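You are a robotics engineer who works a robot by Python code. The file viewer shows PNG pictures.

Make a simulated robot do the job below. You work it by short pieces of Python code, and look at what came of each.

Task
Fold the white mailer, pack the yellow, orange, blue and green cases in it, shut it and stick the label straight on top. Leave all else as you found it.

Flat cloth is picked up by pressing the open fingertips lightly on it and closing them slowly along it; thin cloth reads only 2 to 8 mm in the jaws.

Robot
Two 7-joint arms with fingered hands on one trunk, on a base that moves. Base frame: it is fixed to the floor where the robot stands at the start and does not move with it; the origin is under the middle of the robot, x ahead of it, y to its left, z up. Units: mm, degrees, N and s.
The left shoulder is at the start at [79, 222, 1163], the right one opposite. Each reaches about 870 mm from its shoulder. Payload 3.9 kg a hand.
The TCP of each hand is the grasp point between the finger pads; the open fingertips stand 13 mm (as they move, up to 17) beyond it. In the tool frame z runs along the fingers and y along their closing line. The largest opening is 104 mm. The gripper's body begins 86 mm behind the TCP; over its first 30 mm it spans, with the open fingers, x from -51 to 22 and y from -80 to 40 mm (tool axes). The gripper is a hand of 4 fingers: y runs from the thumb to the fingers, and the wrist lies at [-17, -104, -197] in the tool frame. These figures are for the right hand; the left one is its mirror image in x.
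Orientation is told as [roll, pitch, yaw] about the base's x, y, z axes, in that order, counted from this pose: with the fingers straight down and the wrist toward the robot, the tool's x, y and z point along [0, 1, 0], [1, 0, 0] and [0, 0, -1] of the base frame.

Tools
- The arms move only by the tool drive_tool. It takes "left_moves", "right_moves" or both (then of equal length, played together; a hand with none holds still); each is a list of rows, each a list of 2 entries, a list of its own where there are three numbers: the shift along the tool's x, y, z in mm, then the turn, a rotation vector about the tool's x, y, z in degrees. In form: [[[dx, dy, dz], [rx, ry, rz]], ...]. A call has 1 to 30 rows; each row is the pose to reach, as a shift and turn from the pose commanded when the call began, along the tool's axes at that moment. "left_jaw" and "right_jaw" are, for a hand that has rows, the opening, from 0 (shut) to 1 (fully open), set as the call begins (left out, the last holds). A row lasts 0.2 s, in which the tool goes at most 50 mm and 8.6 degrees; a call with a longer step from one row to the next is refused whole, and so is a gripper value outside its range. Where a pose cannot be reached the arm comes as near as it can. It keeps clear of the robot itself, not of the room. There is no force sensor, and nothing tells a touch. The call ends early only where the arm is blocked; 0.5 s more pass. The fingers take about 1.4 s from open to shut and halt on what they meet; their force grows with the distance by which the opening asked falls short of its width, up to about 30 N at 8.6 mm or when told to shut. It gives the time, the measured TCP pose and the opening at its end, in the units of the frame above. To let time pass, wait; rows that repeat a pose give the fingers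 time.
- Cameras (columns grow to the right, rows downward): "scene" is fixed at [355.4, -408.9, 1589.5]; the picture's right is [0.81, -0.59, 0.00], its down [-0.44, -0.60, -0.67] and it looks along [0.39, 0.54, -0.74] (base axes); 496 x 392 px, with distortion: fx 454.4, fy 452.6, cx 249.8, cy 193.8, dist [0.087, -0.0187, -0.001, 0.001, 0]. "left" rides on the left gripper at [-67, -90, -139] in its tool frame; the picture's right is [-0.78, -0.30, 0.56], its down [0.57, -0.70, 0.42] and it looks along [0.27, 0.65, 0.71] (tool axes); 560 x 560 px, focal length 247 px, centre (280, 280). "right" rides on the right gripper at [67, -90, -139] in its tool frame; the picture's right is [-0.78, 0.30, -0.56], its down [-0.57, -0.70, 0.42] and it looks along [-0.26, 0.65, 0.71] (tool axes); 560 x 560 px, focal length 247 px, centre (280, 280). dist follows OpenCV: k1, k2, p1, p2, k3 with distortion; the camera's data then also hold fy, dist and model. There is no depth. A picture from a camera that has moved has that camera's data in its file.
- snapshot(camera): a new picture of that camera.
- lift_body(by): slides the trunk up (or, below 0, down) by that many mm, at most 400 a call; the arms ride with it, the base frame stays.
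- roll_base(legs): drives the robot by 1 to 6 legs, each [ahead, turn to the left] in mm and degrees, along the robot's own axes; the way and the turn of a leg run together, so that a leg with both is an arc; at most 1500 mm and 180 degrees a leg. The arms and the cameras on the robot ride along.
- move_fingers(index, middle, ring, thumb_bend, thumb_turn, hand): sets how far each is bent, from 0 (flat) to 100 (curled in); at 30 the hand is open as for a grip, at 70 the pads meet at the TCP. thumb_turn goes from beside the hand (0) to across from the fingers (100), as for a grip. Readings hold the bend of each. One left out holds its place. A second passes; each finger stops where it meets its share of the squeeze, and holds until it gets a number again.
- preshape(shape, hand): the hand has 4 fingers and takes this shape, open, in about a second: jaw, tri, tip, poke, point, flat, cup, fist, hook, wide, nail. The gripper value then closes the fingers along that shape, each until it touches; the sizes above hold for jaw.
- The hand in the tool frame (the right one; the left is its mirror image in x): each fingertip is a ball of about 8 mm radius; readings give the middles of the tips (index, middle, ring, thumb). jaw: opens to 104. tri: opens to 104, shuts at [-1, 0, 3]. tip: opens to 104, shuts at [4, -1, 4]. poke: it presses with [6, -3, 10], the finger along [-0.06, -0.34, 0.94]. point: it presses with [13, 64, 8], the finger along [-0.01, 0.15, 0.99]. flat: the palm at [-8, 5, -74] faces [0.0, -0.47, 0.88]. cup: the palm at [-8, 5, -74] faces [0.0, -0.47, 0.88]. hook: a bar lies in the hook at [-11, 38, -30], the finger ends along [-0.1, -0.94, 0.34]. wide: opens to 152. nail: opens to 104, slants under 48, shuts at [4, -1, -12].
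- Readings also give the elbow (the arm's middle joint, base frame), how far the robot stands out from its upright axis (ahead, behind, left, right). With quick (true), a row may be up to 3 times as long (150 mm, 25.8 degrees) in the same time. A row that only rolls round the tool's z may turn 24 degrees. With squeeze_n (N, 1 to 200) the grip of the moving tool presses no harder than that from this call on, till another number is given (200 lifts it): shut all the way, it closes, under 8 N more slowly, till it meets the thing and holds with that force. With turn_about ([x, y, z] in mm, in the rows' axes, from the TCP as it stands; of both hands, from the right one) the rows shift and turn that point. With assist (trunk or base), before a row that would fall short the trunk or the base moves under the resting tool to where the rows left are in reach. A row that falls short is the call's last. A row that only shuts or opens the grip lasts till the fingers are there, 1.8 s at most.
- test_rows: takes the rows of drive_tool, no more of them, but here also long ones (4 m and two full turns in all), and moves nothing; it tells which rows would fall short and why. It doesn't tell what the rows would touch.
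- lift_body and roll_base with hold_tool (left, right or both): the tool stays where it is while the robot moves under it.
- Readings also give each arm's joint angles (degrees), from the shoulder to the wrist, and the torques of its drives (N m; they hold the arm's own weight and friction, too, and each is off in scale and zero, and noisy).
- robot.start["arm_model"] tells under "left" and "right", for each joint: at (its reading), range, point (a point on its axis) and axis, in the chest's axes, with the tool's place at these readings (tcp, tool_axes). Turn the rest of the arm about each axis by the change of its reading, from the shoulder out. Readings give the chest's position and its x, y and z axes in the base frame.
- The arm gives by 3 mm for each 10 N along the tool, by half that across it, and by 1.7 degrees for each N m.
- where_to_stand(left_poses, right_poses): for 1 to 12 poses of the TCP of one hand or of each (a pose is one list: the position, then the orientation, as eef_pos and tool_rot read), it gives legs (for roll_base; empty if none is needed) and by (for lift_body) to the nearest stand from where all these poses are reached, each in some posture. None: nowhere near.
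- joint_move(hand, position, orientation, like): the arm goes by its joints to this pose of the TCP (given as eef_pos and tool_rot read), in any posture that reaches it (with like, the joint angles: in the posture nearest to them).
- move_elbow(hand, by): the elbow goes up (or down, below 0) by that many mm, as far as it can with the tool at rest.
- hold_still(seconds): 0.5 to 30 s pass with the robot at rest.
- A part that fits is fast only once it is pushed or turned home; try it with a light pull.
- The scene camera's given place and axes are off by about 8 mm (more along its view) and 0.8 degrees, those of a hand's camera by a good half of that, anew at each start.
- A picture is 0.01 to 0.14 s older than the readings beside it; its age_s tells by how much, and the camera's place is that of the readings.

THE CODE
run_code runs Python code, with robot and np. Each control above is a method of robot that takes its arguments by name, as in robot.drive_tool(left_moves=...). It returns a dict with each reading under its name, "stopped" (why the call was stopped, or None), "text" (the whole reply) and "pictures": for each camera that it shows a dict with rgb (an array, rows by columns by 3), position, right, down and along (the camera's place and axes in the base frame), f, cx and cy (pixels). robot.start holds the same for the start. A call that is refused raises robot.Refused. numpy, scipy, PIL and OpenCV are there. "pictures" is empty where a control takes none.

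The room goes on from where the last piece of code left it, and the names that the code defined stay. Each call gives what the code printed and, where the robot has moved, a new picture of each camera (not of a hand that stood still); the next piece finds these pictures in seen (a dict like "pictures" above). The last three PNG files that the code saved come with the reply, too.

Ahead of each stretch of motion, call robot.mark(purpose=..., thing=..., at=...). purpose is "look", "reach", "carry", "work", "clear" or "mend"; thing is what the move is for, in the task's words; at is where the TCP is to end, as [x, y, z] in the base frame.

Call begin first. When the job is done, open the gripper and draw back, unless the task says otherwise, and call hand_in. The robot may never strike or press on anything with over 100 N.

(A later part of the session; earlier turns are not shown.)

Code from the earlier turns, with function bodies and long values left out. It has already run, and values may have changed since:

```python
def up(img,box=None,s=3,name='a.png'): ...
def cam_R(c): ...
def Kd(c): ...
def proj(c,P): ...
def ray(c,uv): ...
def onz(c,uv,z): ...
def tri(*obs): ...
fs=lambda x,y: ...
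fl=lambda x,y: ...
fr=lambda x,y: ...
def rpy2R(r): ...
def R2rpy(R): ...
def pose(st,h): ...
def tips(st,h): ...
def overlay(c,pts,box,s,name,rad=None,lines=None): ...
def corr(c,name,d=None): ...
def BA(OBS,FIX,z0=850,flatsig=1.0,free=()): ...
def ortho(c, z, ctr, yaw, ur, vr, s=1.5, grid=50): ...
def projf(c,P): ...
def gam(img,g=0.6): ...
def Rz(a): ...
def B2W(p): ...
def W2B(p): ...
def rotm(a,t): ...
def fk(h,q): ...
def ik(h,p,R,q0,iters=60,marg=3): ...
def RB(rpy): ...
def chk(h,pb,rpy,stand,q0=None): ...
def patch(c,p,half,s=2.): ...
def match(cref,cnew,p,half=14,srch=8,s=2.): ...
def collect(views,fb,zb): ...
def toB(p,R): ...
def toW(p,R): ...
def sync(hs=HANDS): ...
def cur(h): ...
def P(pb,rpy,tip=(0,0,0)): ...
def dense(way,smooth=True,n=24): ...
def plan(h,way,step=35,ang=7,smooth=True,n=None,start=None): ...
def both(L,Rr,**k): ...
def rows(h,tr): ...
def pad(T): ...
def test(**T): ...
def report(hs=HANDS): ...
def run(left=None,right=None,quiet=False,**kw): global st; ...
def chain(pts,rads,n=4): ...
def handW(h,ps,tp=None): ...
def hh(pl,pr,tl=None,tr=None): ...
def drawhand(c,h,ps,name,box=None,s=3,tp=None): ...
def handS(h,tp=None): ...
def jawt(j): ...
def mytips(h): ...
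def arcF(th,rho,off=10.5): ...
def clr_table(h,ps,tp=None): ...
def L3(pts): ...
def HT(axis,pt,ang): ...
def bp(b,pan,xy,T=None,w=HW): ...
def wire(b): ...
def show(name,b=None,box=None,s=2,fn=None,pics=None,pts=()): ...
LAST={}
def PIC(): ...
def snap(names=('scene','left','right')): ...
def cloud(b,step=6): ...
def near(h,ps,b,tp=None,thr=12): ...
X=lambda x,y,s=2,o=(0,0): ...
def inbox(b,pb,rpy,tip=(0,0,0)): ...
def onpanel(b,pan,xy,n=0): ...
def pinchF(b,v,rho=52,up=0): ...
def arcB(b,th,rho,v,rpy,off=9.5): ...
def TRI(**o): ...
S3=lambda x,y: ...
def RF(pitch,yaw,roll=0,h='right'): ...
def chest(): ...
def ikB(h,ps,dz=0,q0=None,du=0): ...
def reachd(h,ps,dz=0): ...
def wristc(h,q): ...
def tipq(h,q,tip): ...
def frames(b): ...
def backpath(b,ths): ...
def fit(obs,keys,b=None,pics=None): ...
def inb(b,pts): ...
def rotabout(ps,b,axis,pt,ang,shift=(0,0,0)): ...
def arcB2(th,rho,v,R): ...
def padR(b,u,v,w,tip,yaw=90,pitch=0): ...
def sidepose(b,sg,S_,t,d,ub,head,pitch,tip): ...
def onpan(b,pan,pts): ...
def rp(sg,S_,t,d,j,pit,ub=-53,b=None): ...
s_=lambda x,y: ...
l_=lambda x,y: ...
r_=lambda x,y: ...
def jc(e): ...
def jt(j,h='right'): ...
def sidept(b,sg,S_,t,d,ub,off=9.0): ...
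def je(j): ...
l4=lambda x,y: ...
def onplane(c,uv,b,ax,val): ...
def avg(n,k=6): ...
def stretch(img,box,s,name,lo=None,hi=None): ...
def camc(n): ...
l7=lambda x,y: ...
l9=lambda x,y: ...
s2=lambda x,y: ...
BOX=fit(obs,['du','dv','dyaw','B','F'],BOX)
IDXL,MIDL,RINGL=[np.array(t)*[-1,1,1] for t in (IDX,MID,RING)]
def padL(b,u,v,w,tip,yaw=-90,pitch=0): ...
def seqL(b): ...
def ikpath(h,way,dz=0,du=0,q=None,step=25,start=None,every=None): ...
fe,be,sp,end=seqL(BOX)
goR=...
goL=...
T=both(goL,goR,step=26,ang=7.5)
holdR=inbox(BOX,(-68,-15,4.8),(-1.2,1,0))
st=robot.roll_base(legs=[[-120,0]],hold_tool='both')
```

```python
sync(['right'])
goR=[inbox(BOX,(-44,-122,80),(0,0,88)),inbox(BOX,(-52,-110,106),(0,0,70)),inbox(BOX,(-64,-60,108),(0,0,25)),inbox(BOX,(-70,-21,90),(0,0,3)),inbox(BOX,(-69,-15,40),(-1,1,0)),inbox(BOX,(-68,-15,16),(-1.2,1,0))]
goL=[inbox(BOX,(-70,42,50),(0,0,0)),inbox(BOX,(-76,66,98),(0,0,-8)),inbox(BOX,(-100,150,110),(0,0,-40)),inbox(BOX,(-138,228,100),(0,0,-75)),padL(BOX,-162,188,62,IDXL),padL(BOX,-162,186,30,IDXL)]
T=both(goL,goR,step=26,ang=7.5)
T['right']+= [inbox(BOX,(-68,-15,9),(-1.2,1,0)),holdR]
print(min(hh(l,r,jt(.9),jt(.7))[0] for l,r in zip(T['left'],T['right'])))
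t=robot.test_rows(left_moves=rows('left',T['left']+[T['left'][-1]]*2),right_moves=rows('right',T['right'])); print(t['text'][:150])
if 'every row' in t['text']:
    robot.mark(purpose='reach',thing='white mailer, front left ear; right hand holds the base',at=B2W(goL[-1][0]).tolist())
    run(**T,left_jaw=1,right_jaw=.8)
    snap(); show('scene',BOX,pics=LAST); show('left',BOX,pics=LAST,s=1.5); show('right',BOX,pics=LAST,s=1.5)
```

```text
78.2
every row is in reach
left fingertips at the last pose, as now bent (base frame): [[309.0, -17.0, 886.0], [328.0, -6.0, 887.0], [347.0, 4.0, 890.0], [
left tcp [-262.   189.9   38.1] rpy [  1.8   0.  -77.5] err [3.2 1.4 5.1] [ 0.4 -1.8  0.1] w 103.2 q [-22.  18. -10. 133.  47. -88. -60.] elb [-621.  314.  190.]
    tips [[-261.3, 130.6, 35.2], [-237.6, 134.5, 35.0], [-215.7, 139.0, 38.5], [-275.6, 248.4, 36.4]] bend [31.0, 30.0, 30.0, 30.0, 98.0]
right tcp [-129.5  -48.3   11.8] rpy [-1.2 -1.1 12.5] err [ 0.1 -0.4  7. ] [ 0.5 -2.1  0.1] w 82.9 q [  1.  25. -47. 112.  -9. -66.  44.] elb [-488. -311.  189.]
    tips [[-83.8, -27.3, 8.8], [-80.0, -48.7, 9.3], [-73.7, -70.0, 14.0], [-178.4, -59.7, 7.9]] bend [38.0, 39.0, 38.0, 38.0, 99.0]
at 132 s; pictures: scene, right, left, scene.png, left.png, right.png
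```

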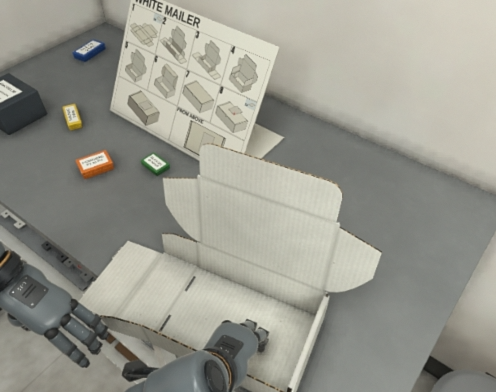

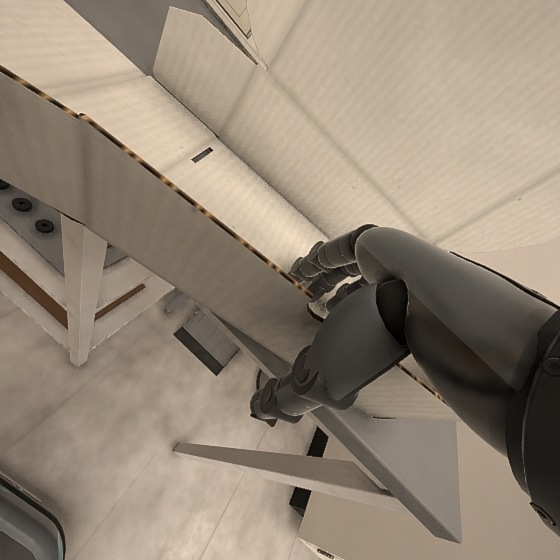

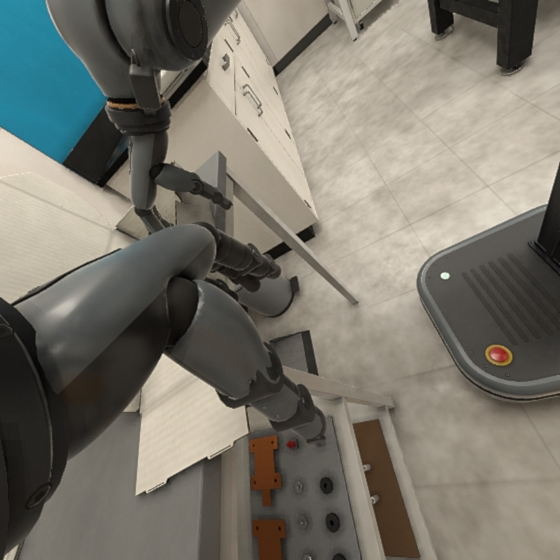

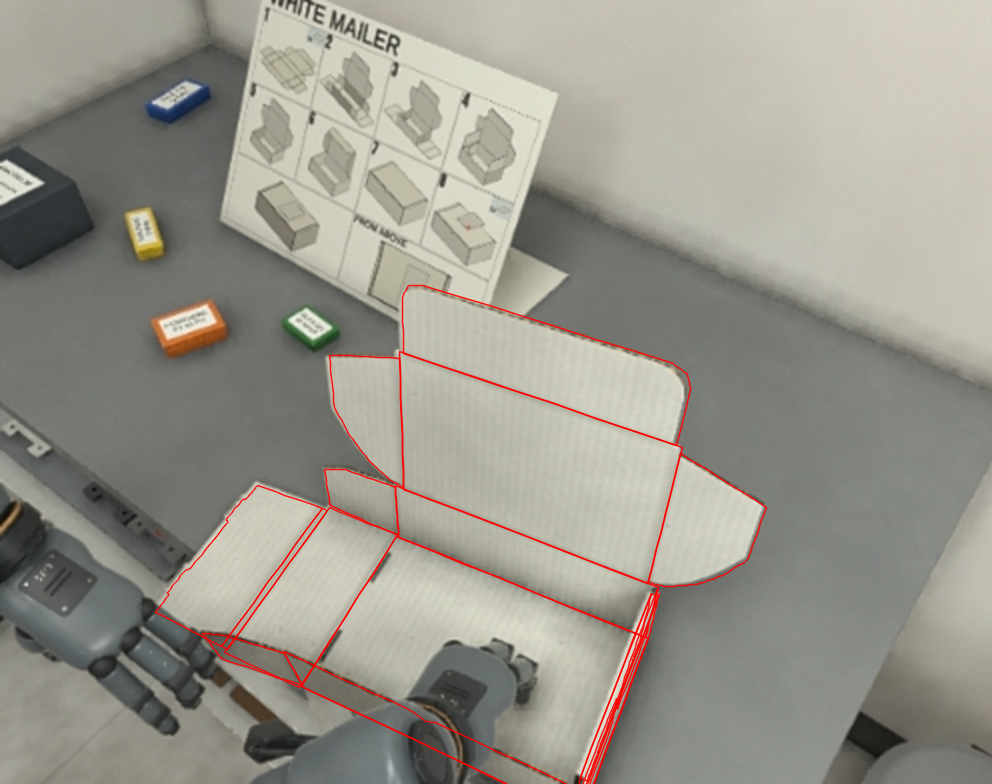

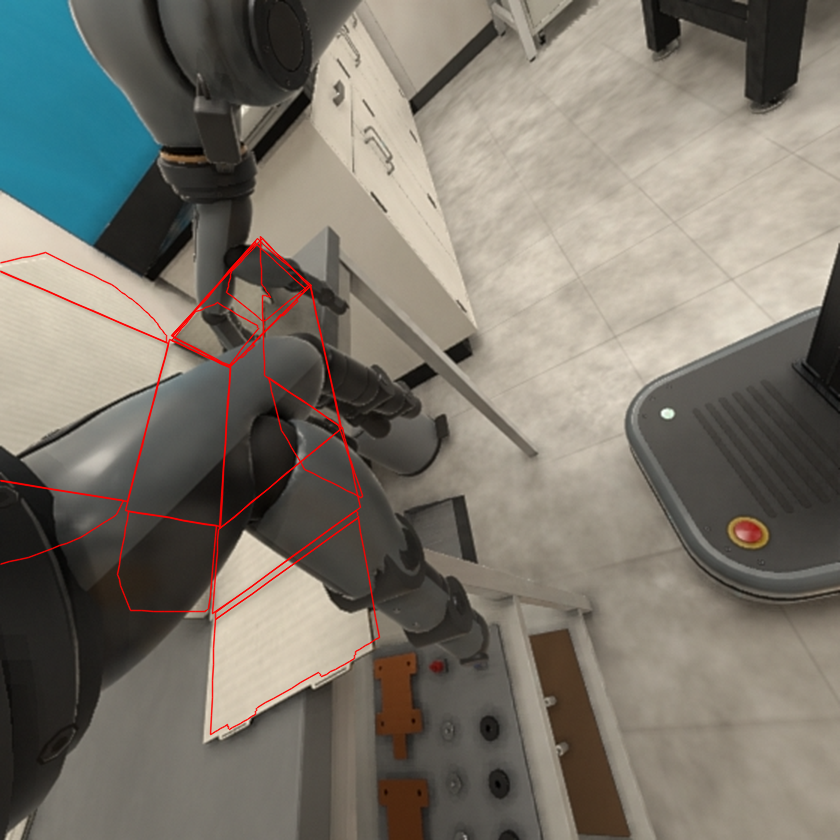

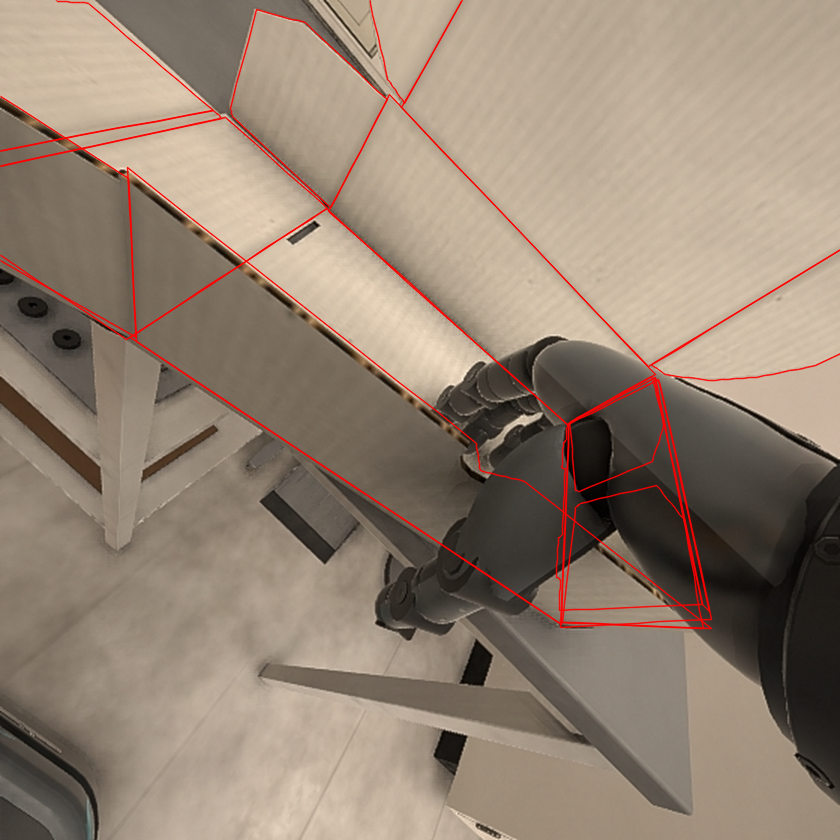

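```python
sync(['left'])
fe=[padL(BOX,u,v,30,IDXL) for u,v in [(-145,184),(-116,176),(-83,162),(-56,146),(-42,129),(-38,103),(-54,79)]]
robot.mark(purpose='work',thing='white mailer, fold the front left ear in',at=B2W(fe[-1][0]).tolist())
run(left=plan('left',fe,step=14))
snap(); b_=dict(BOX,eFL=150); show('scene',b_,pics=LAST); show('left',b_,pics=LAST,s=1.5); show('right',b_,pics=LAST,s=1.5)
```

```text
left tcp [-136.1  106.2   33.4] rpy [ -0.1  -0.1 -77.6] err [ 0.7 -0.9  0.4] [-0.1  0.1  0. ] w 100.9 q [  4.  14. -19. 110.  45. -85. -50.] elb [-478.  294.  179.]
    tips [[-135.4, 45.9, 30.4], [-112.0, 50.1, 31.4], [-88.6, 54.5, 32.8], [-149.6, 164.7, 31.6]] bend [31.0, 30.0, 30.0, 30.0, 98.0]
at 137 s; pictures: scene, left, scene.png, left.png, right.png
```

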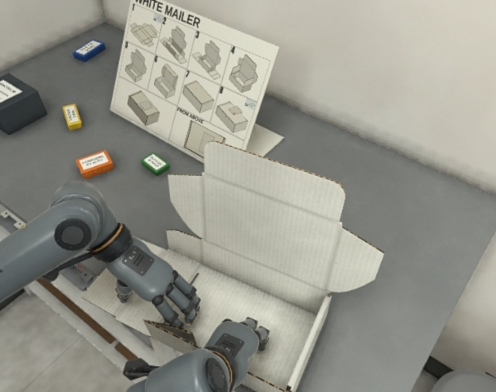

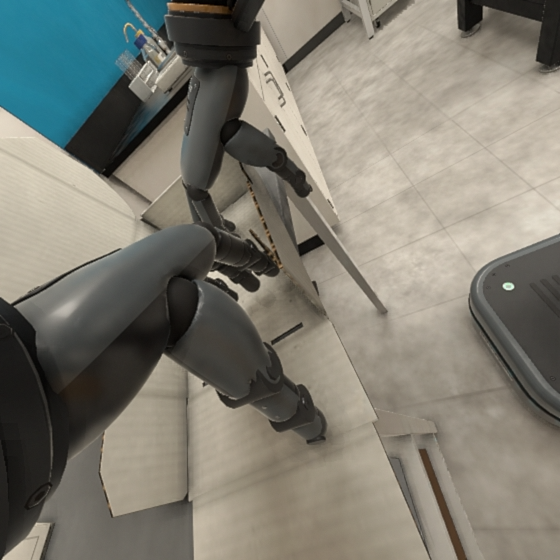

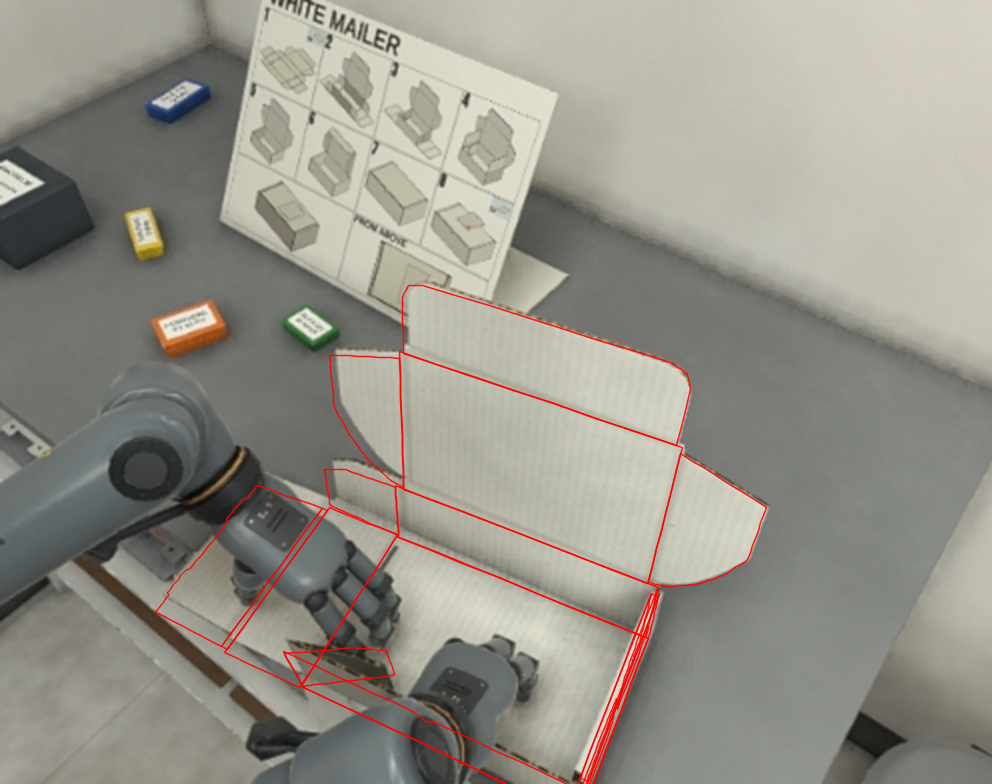

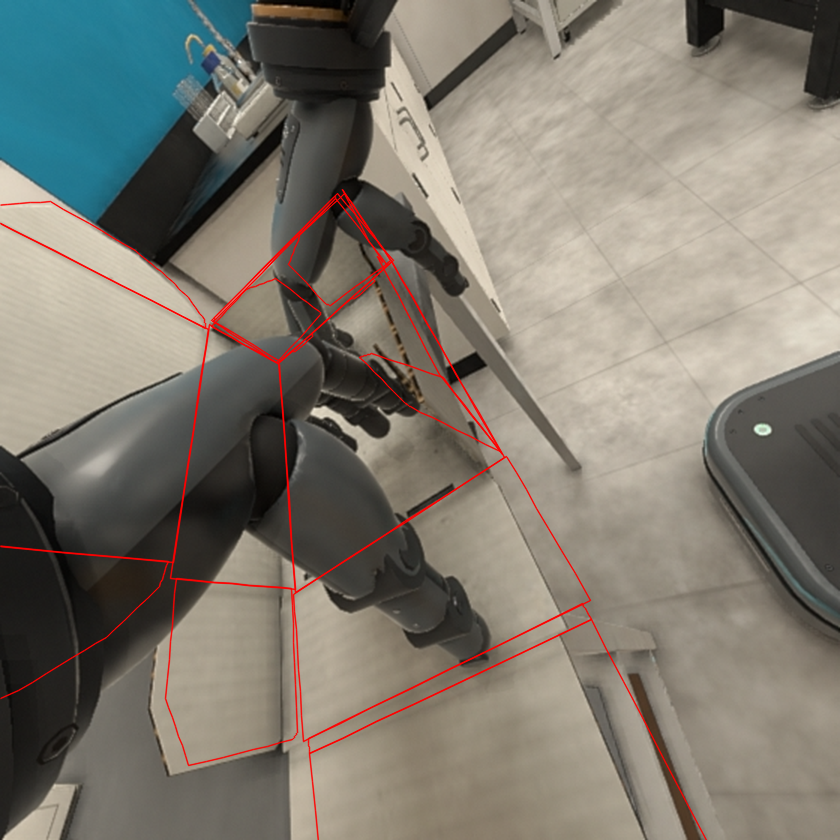

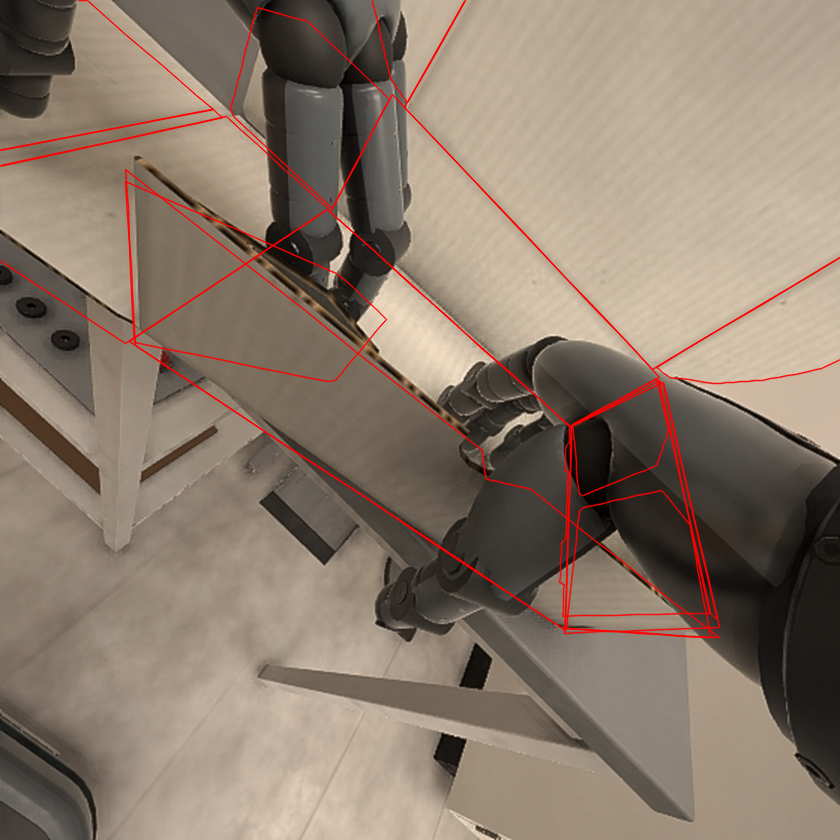

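```python
h15=lambda x,y:X(x,y,1.5)
obs=[('scene','dL',(286,180),X(337,350)),('scene','dR',(286,-180),X(768,506)),('scene','eBL',(138.5,199.5),X(334,461)),('scene','base',(59.7,119),X(397,548)),
('right','F',(-157,122.7),h15(137,158)),('right','base',(-81,125),h15(133,322)),('left','base',(-81,125),h15(490,471)),('left','eBL',(138.5,199.5),h15(168,773)),('left','eBL',(88,199.5),h15(283,743)),('left','base',(-59.7,119),h15(453,487)),('left','base',(-26.5,119),h15(408,513)),('right','eFL',(-138.5,199.5),h15(378,350))]
BOX=fit(obs,['du','dv','dyaw','B','F','eFL','eBL'],dict(BOX,eFL=165))
print(inb(BOX,W2B(tips(st,'left'))).round())
out=[padL(BOX,u,v,30,IDXL) for u,v in [(-44,100),(-38,135),(-25,180),(20,222)]]+[padL(BOX,u,v,30,RINGL) for u,v in [(135,226),(160,212),(160,192)]]
for w in plan('left',out,step=22): print(inb(BOX,w[0]+w[1]@IDXL)[0].round(),near('left',w,dict(BOX,eFL=90),None,12))
print(ikpath('left',out))
```

```text
{'du': -59.5, 'dv': -16.0, 'dyaw': 11.0, 'B': 85.8, 'F': 82.7, 'eFL': 166.3, 'eBL': -1.1} res [1.5 0.2 1.2 0.5 4.  6.1 0.6 2.5 4.9 3.  1.3 2.4]
[[-63.  75.  30.]
 [-39.  75.  31.]
 [-15.  75.  33.]
 [-54. 194.  32.]]
[-55.  83.  30.] {'mid-eFL': 10}
[-44. 100.  30.] {'mid-eFL': -2, 'ring-eFL': 12, 'idx-eFL': -2}
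[-41. 121.  30.] {'mid-eFL': -9, 'ring-eFL': 5, 'idx-eFL': -8}
[-37. 141.  30.] {'mid-eFL': 9, 'idx-eFL': 10}
[-31. 162.  30.] {}
[-24. 182.  30.] {}
[-13. 199.  30.] {}
[  3. 213.  30.] {}
[ 22. 223.  30.] {}
[ 43. 227.  29.] {}
[ 64. 229.  28.] {}
[ 85. 228.  27.] {}
[104. 221.  27.] {}
[114. 203.  27.] {}
[113. 193.  27.] {}
[([8, 25, -21, 108, 55, -80, -49], 0, [-459, 344, 197]), ([8, 33, -21, 108, 63, -77, -50], 0, [-461, 383, 217]), ([9, 41, -20, 106, 71, -74, -54], 0, [-461, 415, 239]), ([16, 46, -21, 95, 80, -73, -61], 0, [-431, 432, 267]), ([30, 43, -27, 75, 85, -73, -69], 0, [-366, 411, 287]), ([36, 40, -30, 67, 86, -73, -71], 0, [-337, 393, 297]), ([37, 39, -32, 67, 86, -71, -69], 0, [-333, 387, 297])]
at 137 s; pictures: none, as the robot has not moved
```

```python
out=[padL(BOX,u,v,30,IDXL) for u,v in [(-48,100),(-42,135),(-25,182),(20,222)]]+[padL(BOX,u,v,30,RINGL) for u,v in [(132,226),(156,212),(154,192)]]
be=[padL(BOX,u,v,30,RINGL) for u,v in [(140,183),(119,177),(86,162),(60,146),(50,129),(50,105),(58,86)]]
robot.mark(purpose='reach',thing='white mailer, back left ear',at=B2W(out[-1][0]).tolist())
run(left=plan('left',out,step=26))
robot.mark(purpose='work',thing='white mailer, fold the back left ear in',at=B2W(be[-1][0]).tolist())
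run(left=plan('left',be,step=14))
snap(); b_=dict(BOX,eFL=92,eBL=157); show('scene',b_,pics=LAST); show('left',b_,pics=LAST,s=1.5); show('right',b_,pics=LAST,s=1.5)
```

```text
left tcp [  6.6 254.   30.8] rpy [  0.   -0.1 -79. ] err [-2.8 -0.   0.8] [-0.1 -0.  -0. ] w 103.4 q [ 31.  24.  -8.  69.  63. -85. -72.] elb [-344.  334.  245.]
    tips [[6.3, 195.0, 28.1], [29.3, 197.3, 28.8], [52.8, 201.2, 30.3], [-5.5, 312.8, 29.0]] bend [30.0, 30.0, 30.0, 30.0, 98.0]
left tcp [-65.6 130.1  29.3] rpy [  0.   -0.2 -79. ] err [-0.9 -1.7 -0.7] [-0.2 -0.  -0. ] w 100.8 q [ 16.  16. -16.  94.  52. -84. -55.] elb [-415.  304.  198.]
    tips [[-65.8, 69.6, 27.5], [-43.4, 73.7, 26.2], [-19.4, 77.2, 28.9], [-77.7, 188.8, 27.4]] bend [31.0, 30.0, 30.0, 30.0, 98.0]
at 143 s; pictures: scene, left, scene.png, left.png, right.png
```

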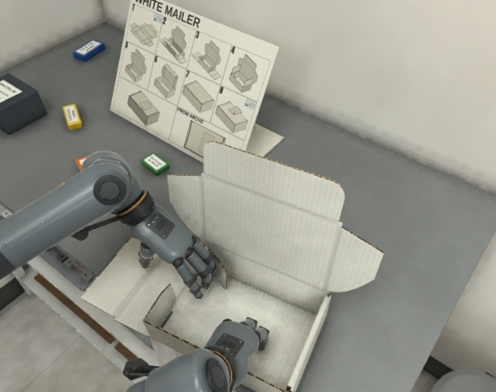

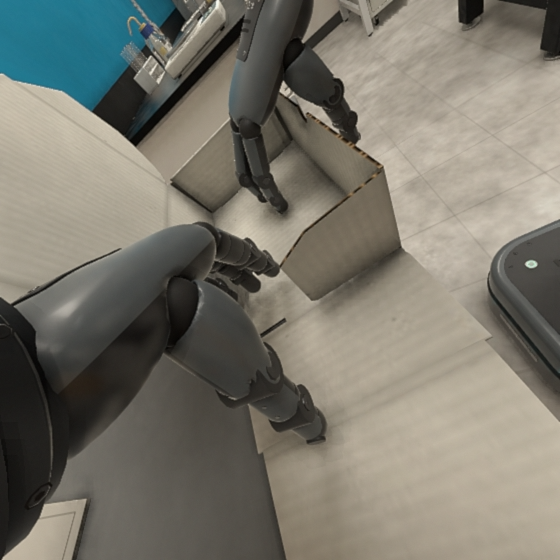

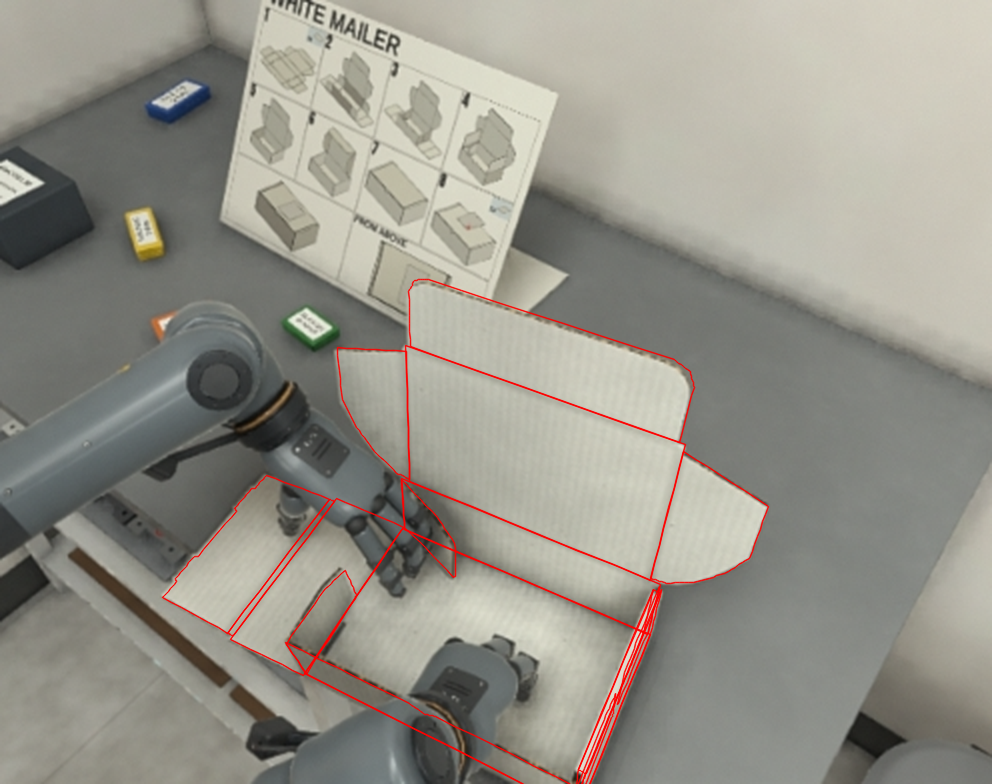

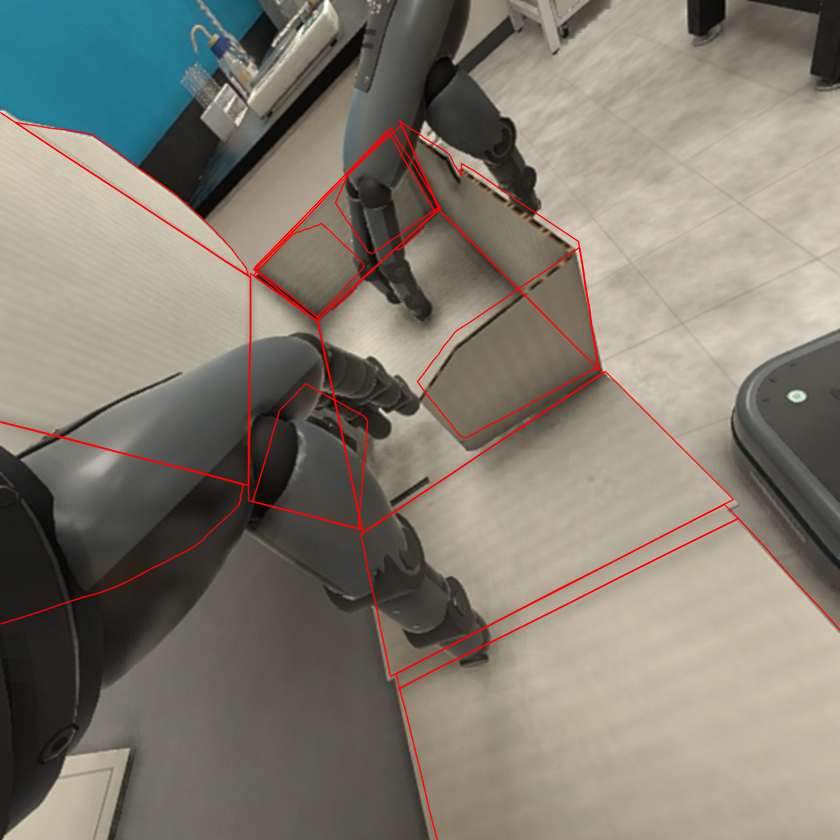

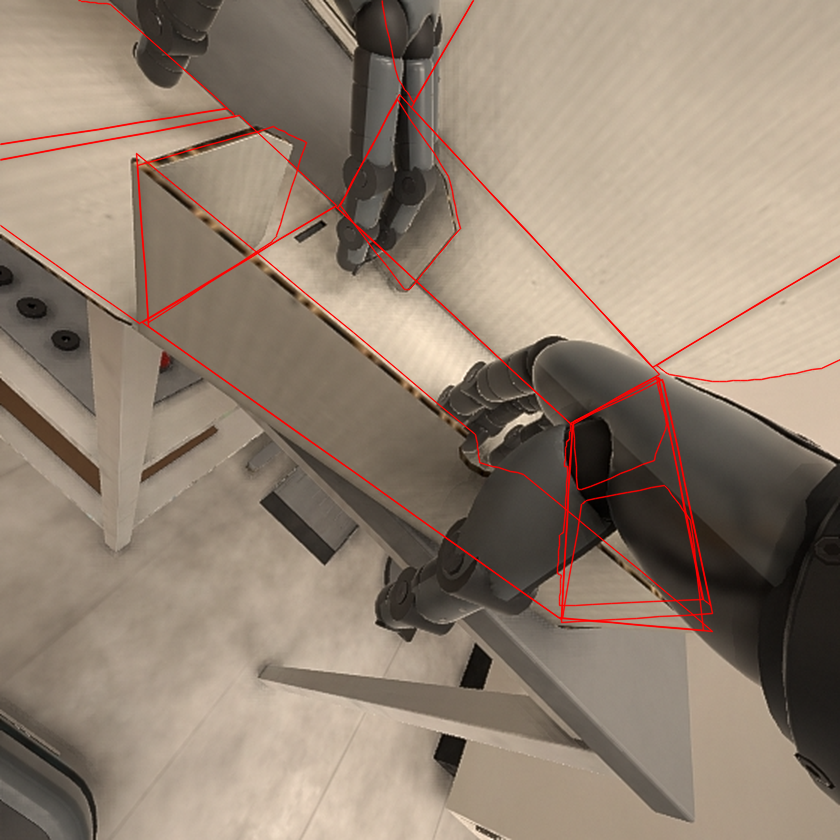

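```python
obs=[('scene','dL',(286,180),X(337,350)),('scene','dR',(286,-180),X(768,506)),('scene','iL',(76,280),X(266,474)),('scene','iL',(-76,280),X(162,597)),
('right','F',(-157,122.7),h15(135,160)),('right','base',(-81,125),h15(137,324)),('left','base',(-81,125),h15(603,372)),('left','SL',(-82.5,201),h15(738,506)),('left','SL',(82.5,201),h15(388,680)),('left','F',(-157,122.7),h15(577,250)),('left','eFL',(-88,199.5),h15(469,450)),('left','base',(26.5,119),h15(428,480))]
BOX=fit(obs,['du','dv','dyaw','B','F','eFL'],dict(BOX,eFL=89)); BOX.update(eBL=88)
def LP(b,u,v,w,head,pit): return inbox(b,(u,v,w),(0,pit,-head),IDXL)
out=[padL(BOX,u,v,30,RINGL) for u,v in [(50,105),(48,138),(32,195)]]+[LP(BOX,-60,280,38,82,-6),LP(BOX,-85,302,24,60,-26),LP(BOX,-88,299,-2,46,-35),LP(BOX,-80,291,-14,42,-35)]
under=LP(BOX,-68,279,-14,42,-35)
SPL=[(3,3,68,-66,42,-35),(10,8,66,-65,46,-35),(25,15,62,-63,60,-32),(45,22,58,-60,76,-28),(65,28,55,-57,88,-24),(80,32,53,-55,90,-20),(88,38,52,-54,90,-16),(89,50,50,-53,90,-13),(88.5,62,49,-53,90,-10),(88,75,48,-53,90,-7)]
for w in plan('left',out+[under],step=25): print(inb(BOX,w[0]+w[1]@IDXL)[0].round(),near('left',w,BOX,None,8),clr_table('left',w))
W=[]
for a in SPL:
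    w,bb=sidepose(BOX,1,*a,IDXL); W.append(w); print(a[:2],(w[0]+w[1]@IDXL).round(),near('left',w,bb,None,5),hh(w,cur('right'),None,mytips('right'))[0],clr_table('left',w))
for o in ikpath('left',out+[under]+W): print(o)
```

```text
{'du': -60.3, 'dv': -14.9, 'dyaw': 10.8, 'B': 85.8, 'F': 83.9, 'eFL': 86.2} res [1.8 0.8 0.5 0.4 9.4 3.2 1.7 2.7 2.1 3.5 0.6 1.4]
[ 6. 97. 27.] {'mid-eBL': 0, 'ring-eBL': 4, 'idx-eBL': 7} (18.0, 'mid')
[  2. 121.  27.] {'mid-eBL': -9, 'ring-eBL': -10, 'idx-eBL': -5, 'idx-eFL': 1} (18.0, 'mid')
[  0. 145.  27.] {} (18.0, 'mid')
[ -5. 169.  27.] {} (18.0, 'mid')
[-13. 192.  27.] {} (18.0, 'mid')
[-21. 214.  29.] {} (19.7, 'mid')
[-30. 236.  31.] {} (22.0, 'thumb')
[-41. 257.  34.] {} (25.1, 'mid')
[-54. 275.  37.] {} (28.2, 'mid')
[-64. 283.  40.] {} (33.5, 'mid')
[-72. 288.  39.] {} (34.5, 'ring')
[-78. 294.  34.] {} (31.7, 'ring')
[-83. 299.  28.] {} (29.3, 'ring')
[-86. 303.  21.] {} (27.6, 'ring')
[-88. 303.  11.] {} (26.4, 'ring')
[-88. 299.  -1.] {} (27.2, 'ring')
[-77. 287. -14.] {'idx-iL': 6} (17.1, 'ring')
[-68. 279. -14.] {'idx-iL': -3} (6.7, 'ring')
(3, 3) [-177.  243.    4.] {'mid-iL': 4, 'idx-iL': -7} 254.3 (5.7, 'ring')
(10, 8) [-175.  239.   28.] {'mid-iL': 5, 'idx-iL': -7} 243.0 (23.6, 'ring')
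(25, 15) [-169.  221.   70.] {'idx-iL': -4} 214.3 (62.0, 'mid')
(45, 22) [-159.  182.  110.] {'mid-iL': 4, 'idx-iL': 0} 172.0 (67.8, 'thumb')
(65, 28) [-147.  135.  131.] {'mid-iL': 0, 'ring-iL': 3, 'idx-iL': 0} 133.0 (78.3, 'thumb')
(80, 32) [-138.   97.  134.] {'mid-iL': -1, 'ring-iL': 2, 'idx-iL': 0} 110.3 (86.9, 'thumb')
(88, 38) [-132.   74.  129.] {'mid-iL': -1, 'ring-iL': 2, 'idx-iL': 0} 92.8 (89.9, 'thumb')
(89, 50) [-129.   64.  120.] {'mid-iL': -1, 'ring-iL': 2, 'idx-iL': 1} 80.8 (87.3, 'thumb')
(88.5, 62) [-128.   57.  111.] {'mid-iL': -1, 'ring-iL': 3, 'idx-iL': 0} 73.2 (84.8, 'thumb')
(88, 75) [-127.   53.  101.] {'mid-iL': -1, 'ring-iL': 3, 'idx-iL': 0} 67.3 (80.4, 'thumb')
([15, 22, -18, 97, 56, -82, -55], 0, [-423, 329, 203])
([14, 30, -19, 99, 64, -79, -55], 0, [-430, 369, 219])
([9, 42, -19, 103, 73, -74, -57], 0, [-457, 420, 245])
([-10, 54, -7, 112, 88, -65, -63], 0, [-548, 467, 285])
([-31, 35, 8, 112, 98, -54, -78], 0, [-657, 395, 249])
([-35, 17, 12, 109, 100, -51, -90], 0, [-684, 309, 220])
([-35, 13, 11, 108, 97, -47, -90], 0, [-683, 291, 214])
([-33, 12, 10, 108, 94, -46, -89], 0, [-674, 289, 209])
([-34, 13, 9, 112, 92, -45, -85], 0, [-680, 290, 213])
([-34, 15, 10, 115, 91, -48, -81], 0, [-678, 303, 215])
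([-27, 23, 10, 118, 90, -60, -73], 0, [-645, 346, 214])
([-16, 33, 6, 118, 92, -69, -66], 0, [-585, 391, 219])
([-3, 39, -4, 116, 93, -72, -62], 0, [-519, 417, 232])
([3, 41, -12, 117, 88, -69, -55], 0, [-488, 421, 239])
([7, 42, -18, 118, 82, -68, -48], 0, [-469, 421, 242])
([10, 42, -22, 118, 78, -67, -45], 0, [-457, 420, 245])
([12, 43, -25, 118, 75, -67, -42], 0, [-447, 420, 249])
([14, 43, -29, 117, 72, -67, -39], 0, [-437, 419, 252])
at 143 s; pictures: none, as the robot has not moved
```

```python
out[1]=padL(BOX,51,138,30,RINGL)
robot.mark(purpose='reach',thing='white mailer, left side wall',at=B2W(under[0]).tolist())
run(left=plan('left',out,step=28,ang=7.5))
snap(); show('scene',BOX,pics=LAST); show('left',BOX,pics=LAST,s=1.5); show('right',BOX,pics=LAST,s=1.5)
```

```text
left tcp [-229.2  292.1  -46.2] rpy [ -0.1 -35.  -31.2] err [ 0.7 -0.2 -0.8] [-0.1  0.  -0.1] w 100.8 q [-34.   8.  14. 108.  93. -52. -90.] elb [-675.  270.  212.]
    tips [[-192.8, 256.3, -13.8], [-180.1, 275.3, -14.8], [-168.0, 296.3, -11.9], [-270.7, 316.4, -82.0]] bend [31.0, 30.0, 30.0, 30.0, 98.0]
at 147 s; pictures: scene, left, scene.png, left.png, right.png
```

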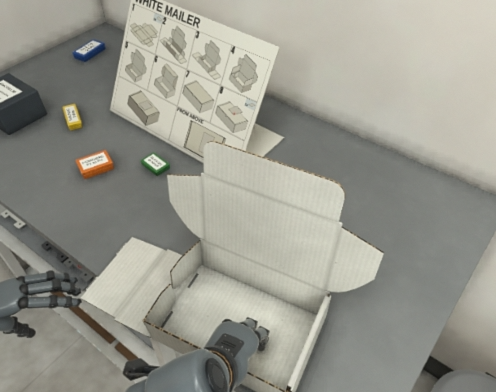

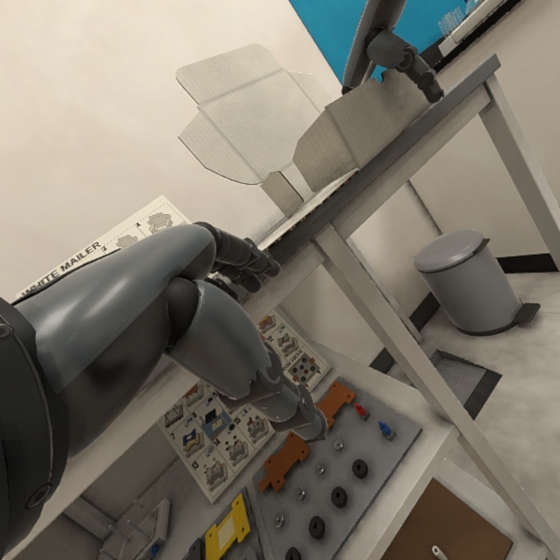

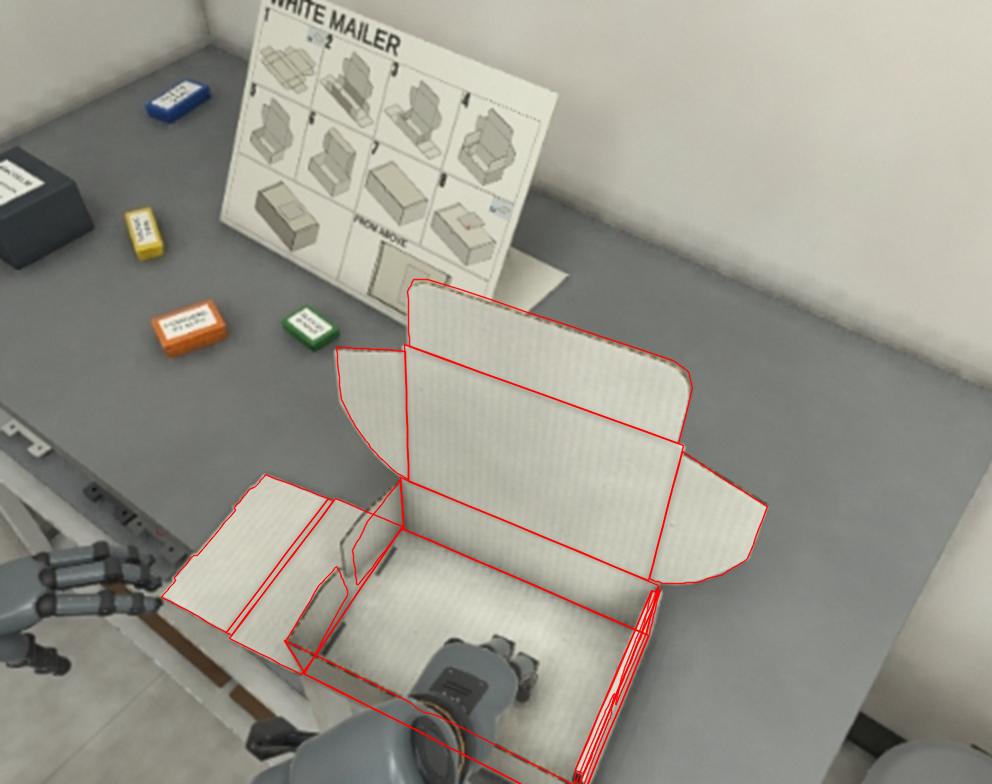

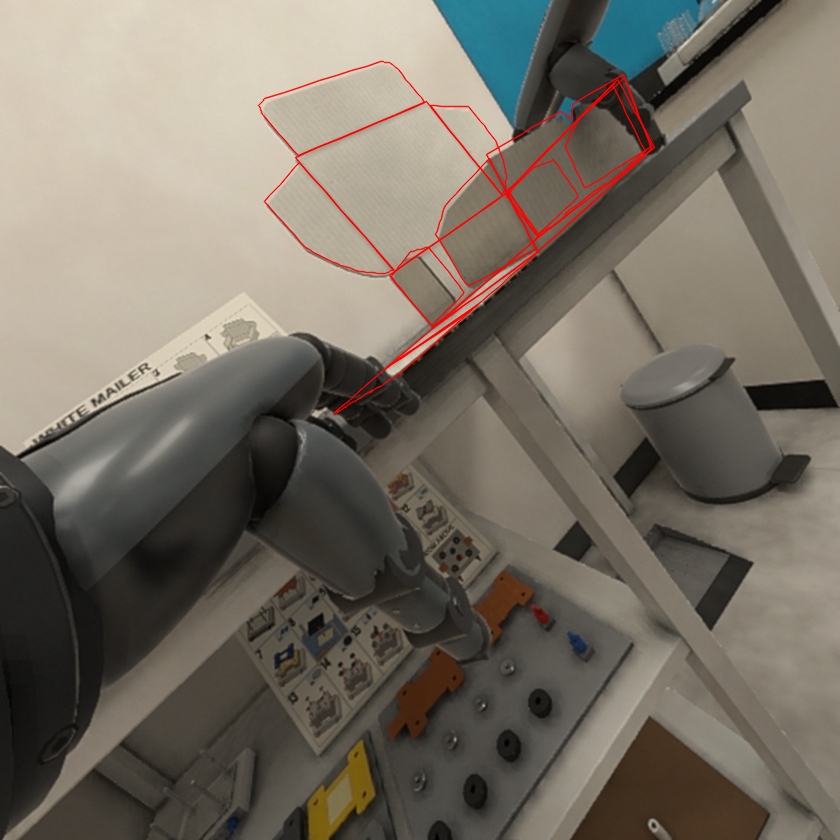

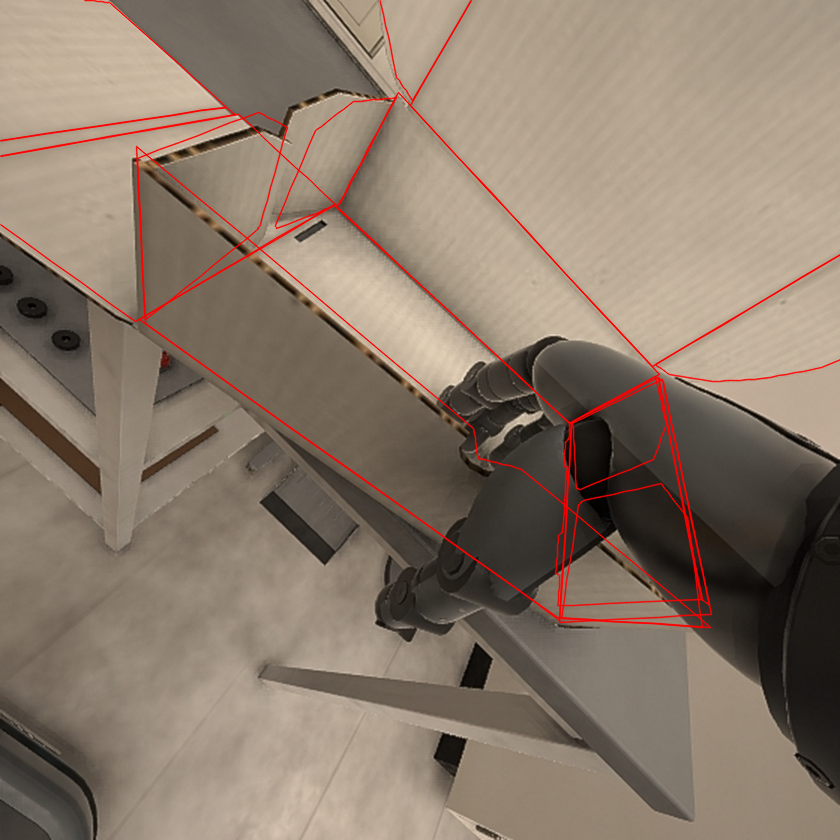

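```python
BOX.update(eBL=80)
robot.mark(purpose='work',thing='white mailer, fold the left side wall up',at=B2W(W[7][0]).tolist())
run(left=plan('left',[under]+W[:8],step=12,ang=4)); report(['right'])
snap(); b_=dict(BOX,SL=89,rL=48,iL=0,eFL=90,eBL=90); show('scene',b_,pics=LAST); show('left',b_,pics=LAST,s=1.5); show('right',b_,pics=LAST,s=1.5)
```

```text
left tcp [-130.6  123.5  109.6] rpy [ -0.3 -13.1 -79.3] err [-2.3  0.3 -0.2] [-0.2  0.3 -0.2] w 100.8 q [  7.  36. -18. 118.  75. -74. -46.] elb [-461.  394.  225.]
    tips [[-131.7, 64.3, 120.4], [-110.2, 68.9, 118.5], [-85.0, 71.7, 122.6], [-142.1, 180.4, 94.3]] bend [31.0, 31.0, 30.0, 30.0, 98.0]
right tcp [-126.6  -48.3   11.9] rpy [-1.3 -1.  12.5] err [ 2.9 -0.4  7.1] [ 0.3 -2.   0.1] w 83.4 q [  2.  25. -47. 111.  -9. -66.  44.] elb [-488. -313.  189.]
    tips [[-81.0, -27.3, 8.8], [-75.4, -48.6, 9.6], [-70.9, -70.0, 14.0], [-175.6, -59.7, 8.1]] bend [38.0, 38.0, 38.0, 38.0, 99.0]
at 152 s; pictures: scene, left, scene.png, left.png, right.png
```

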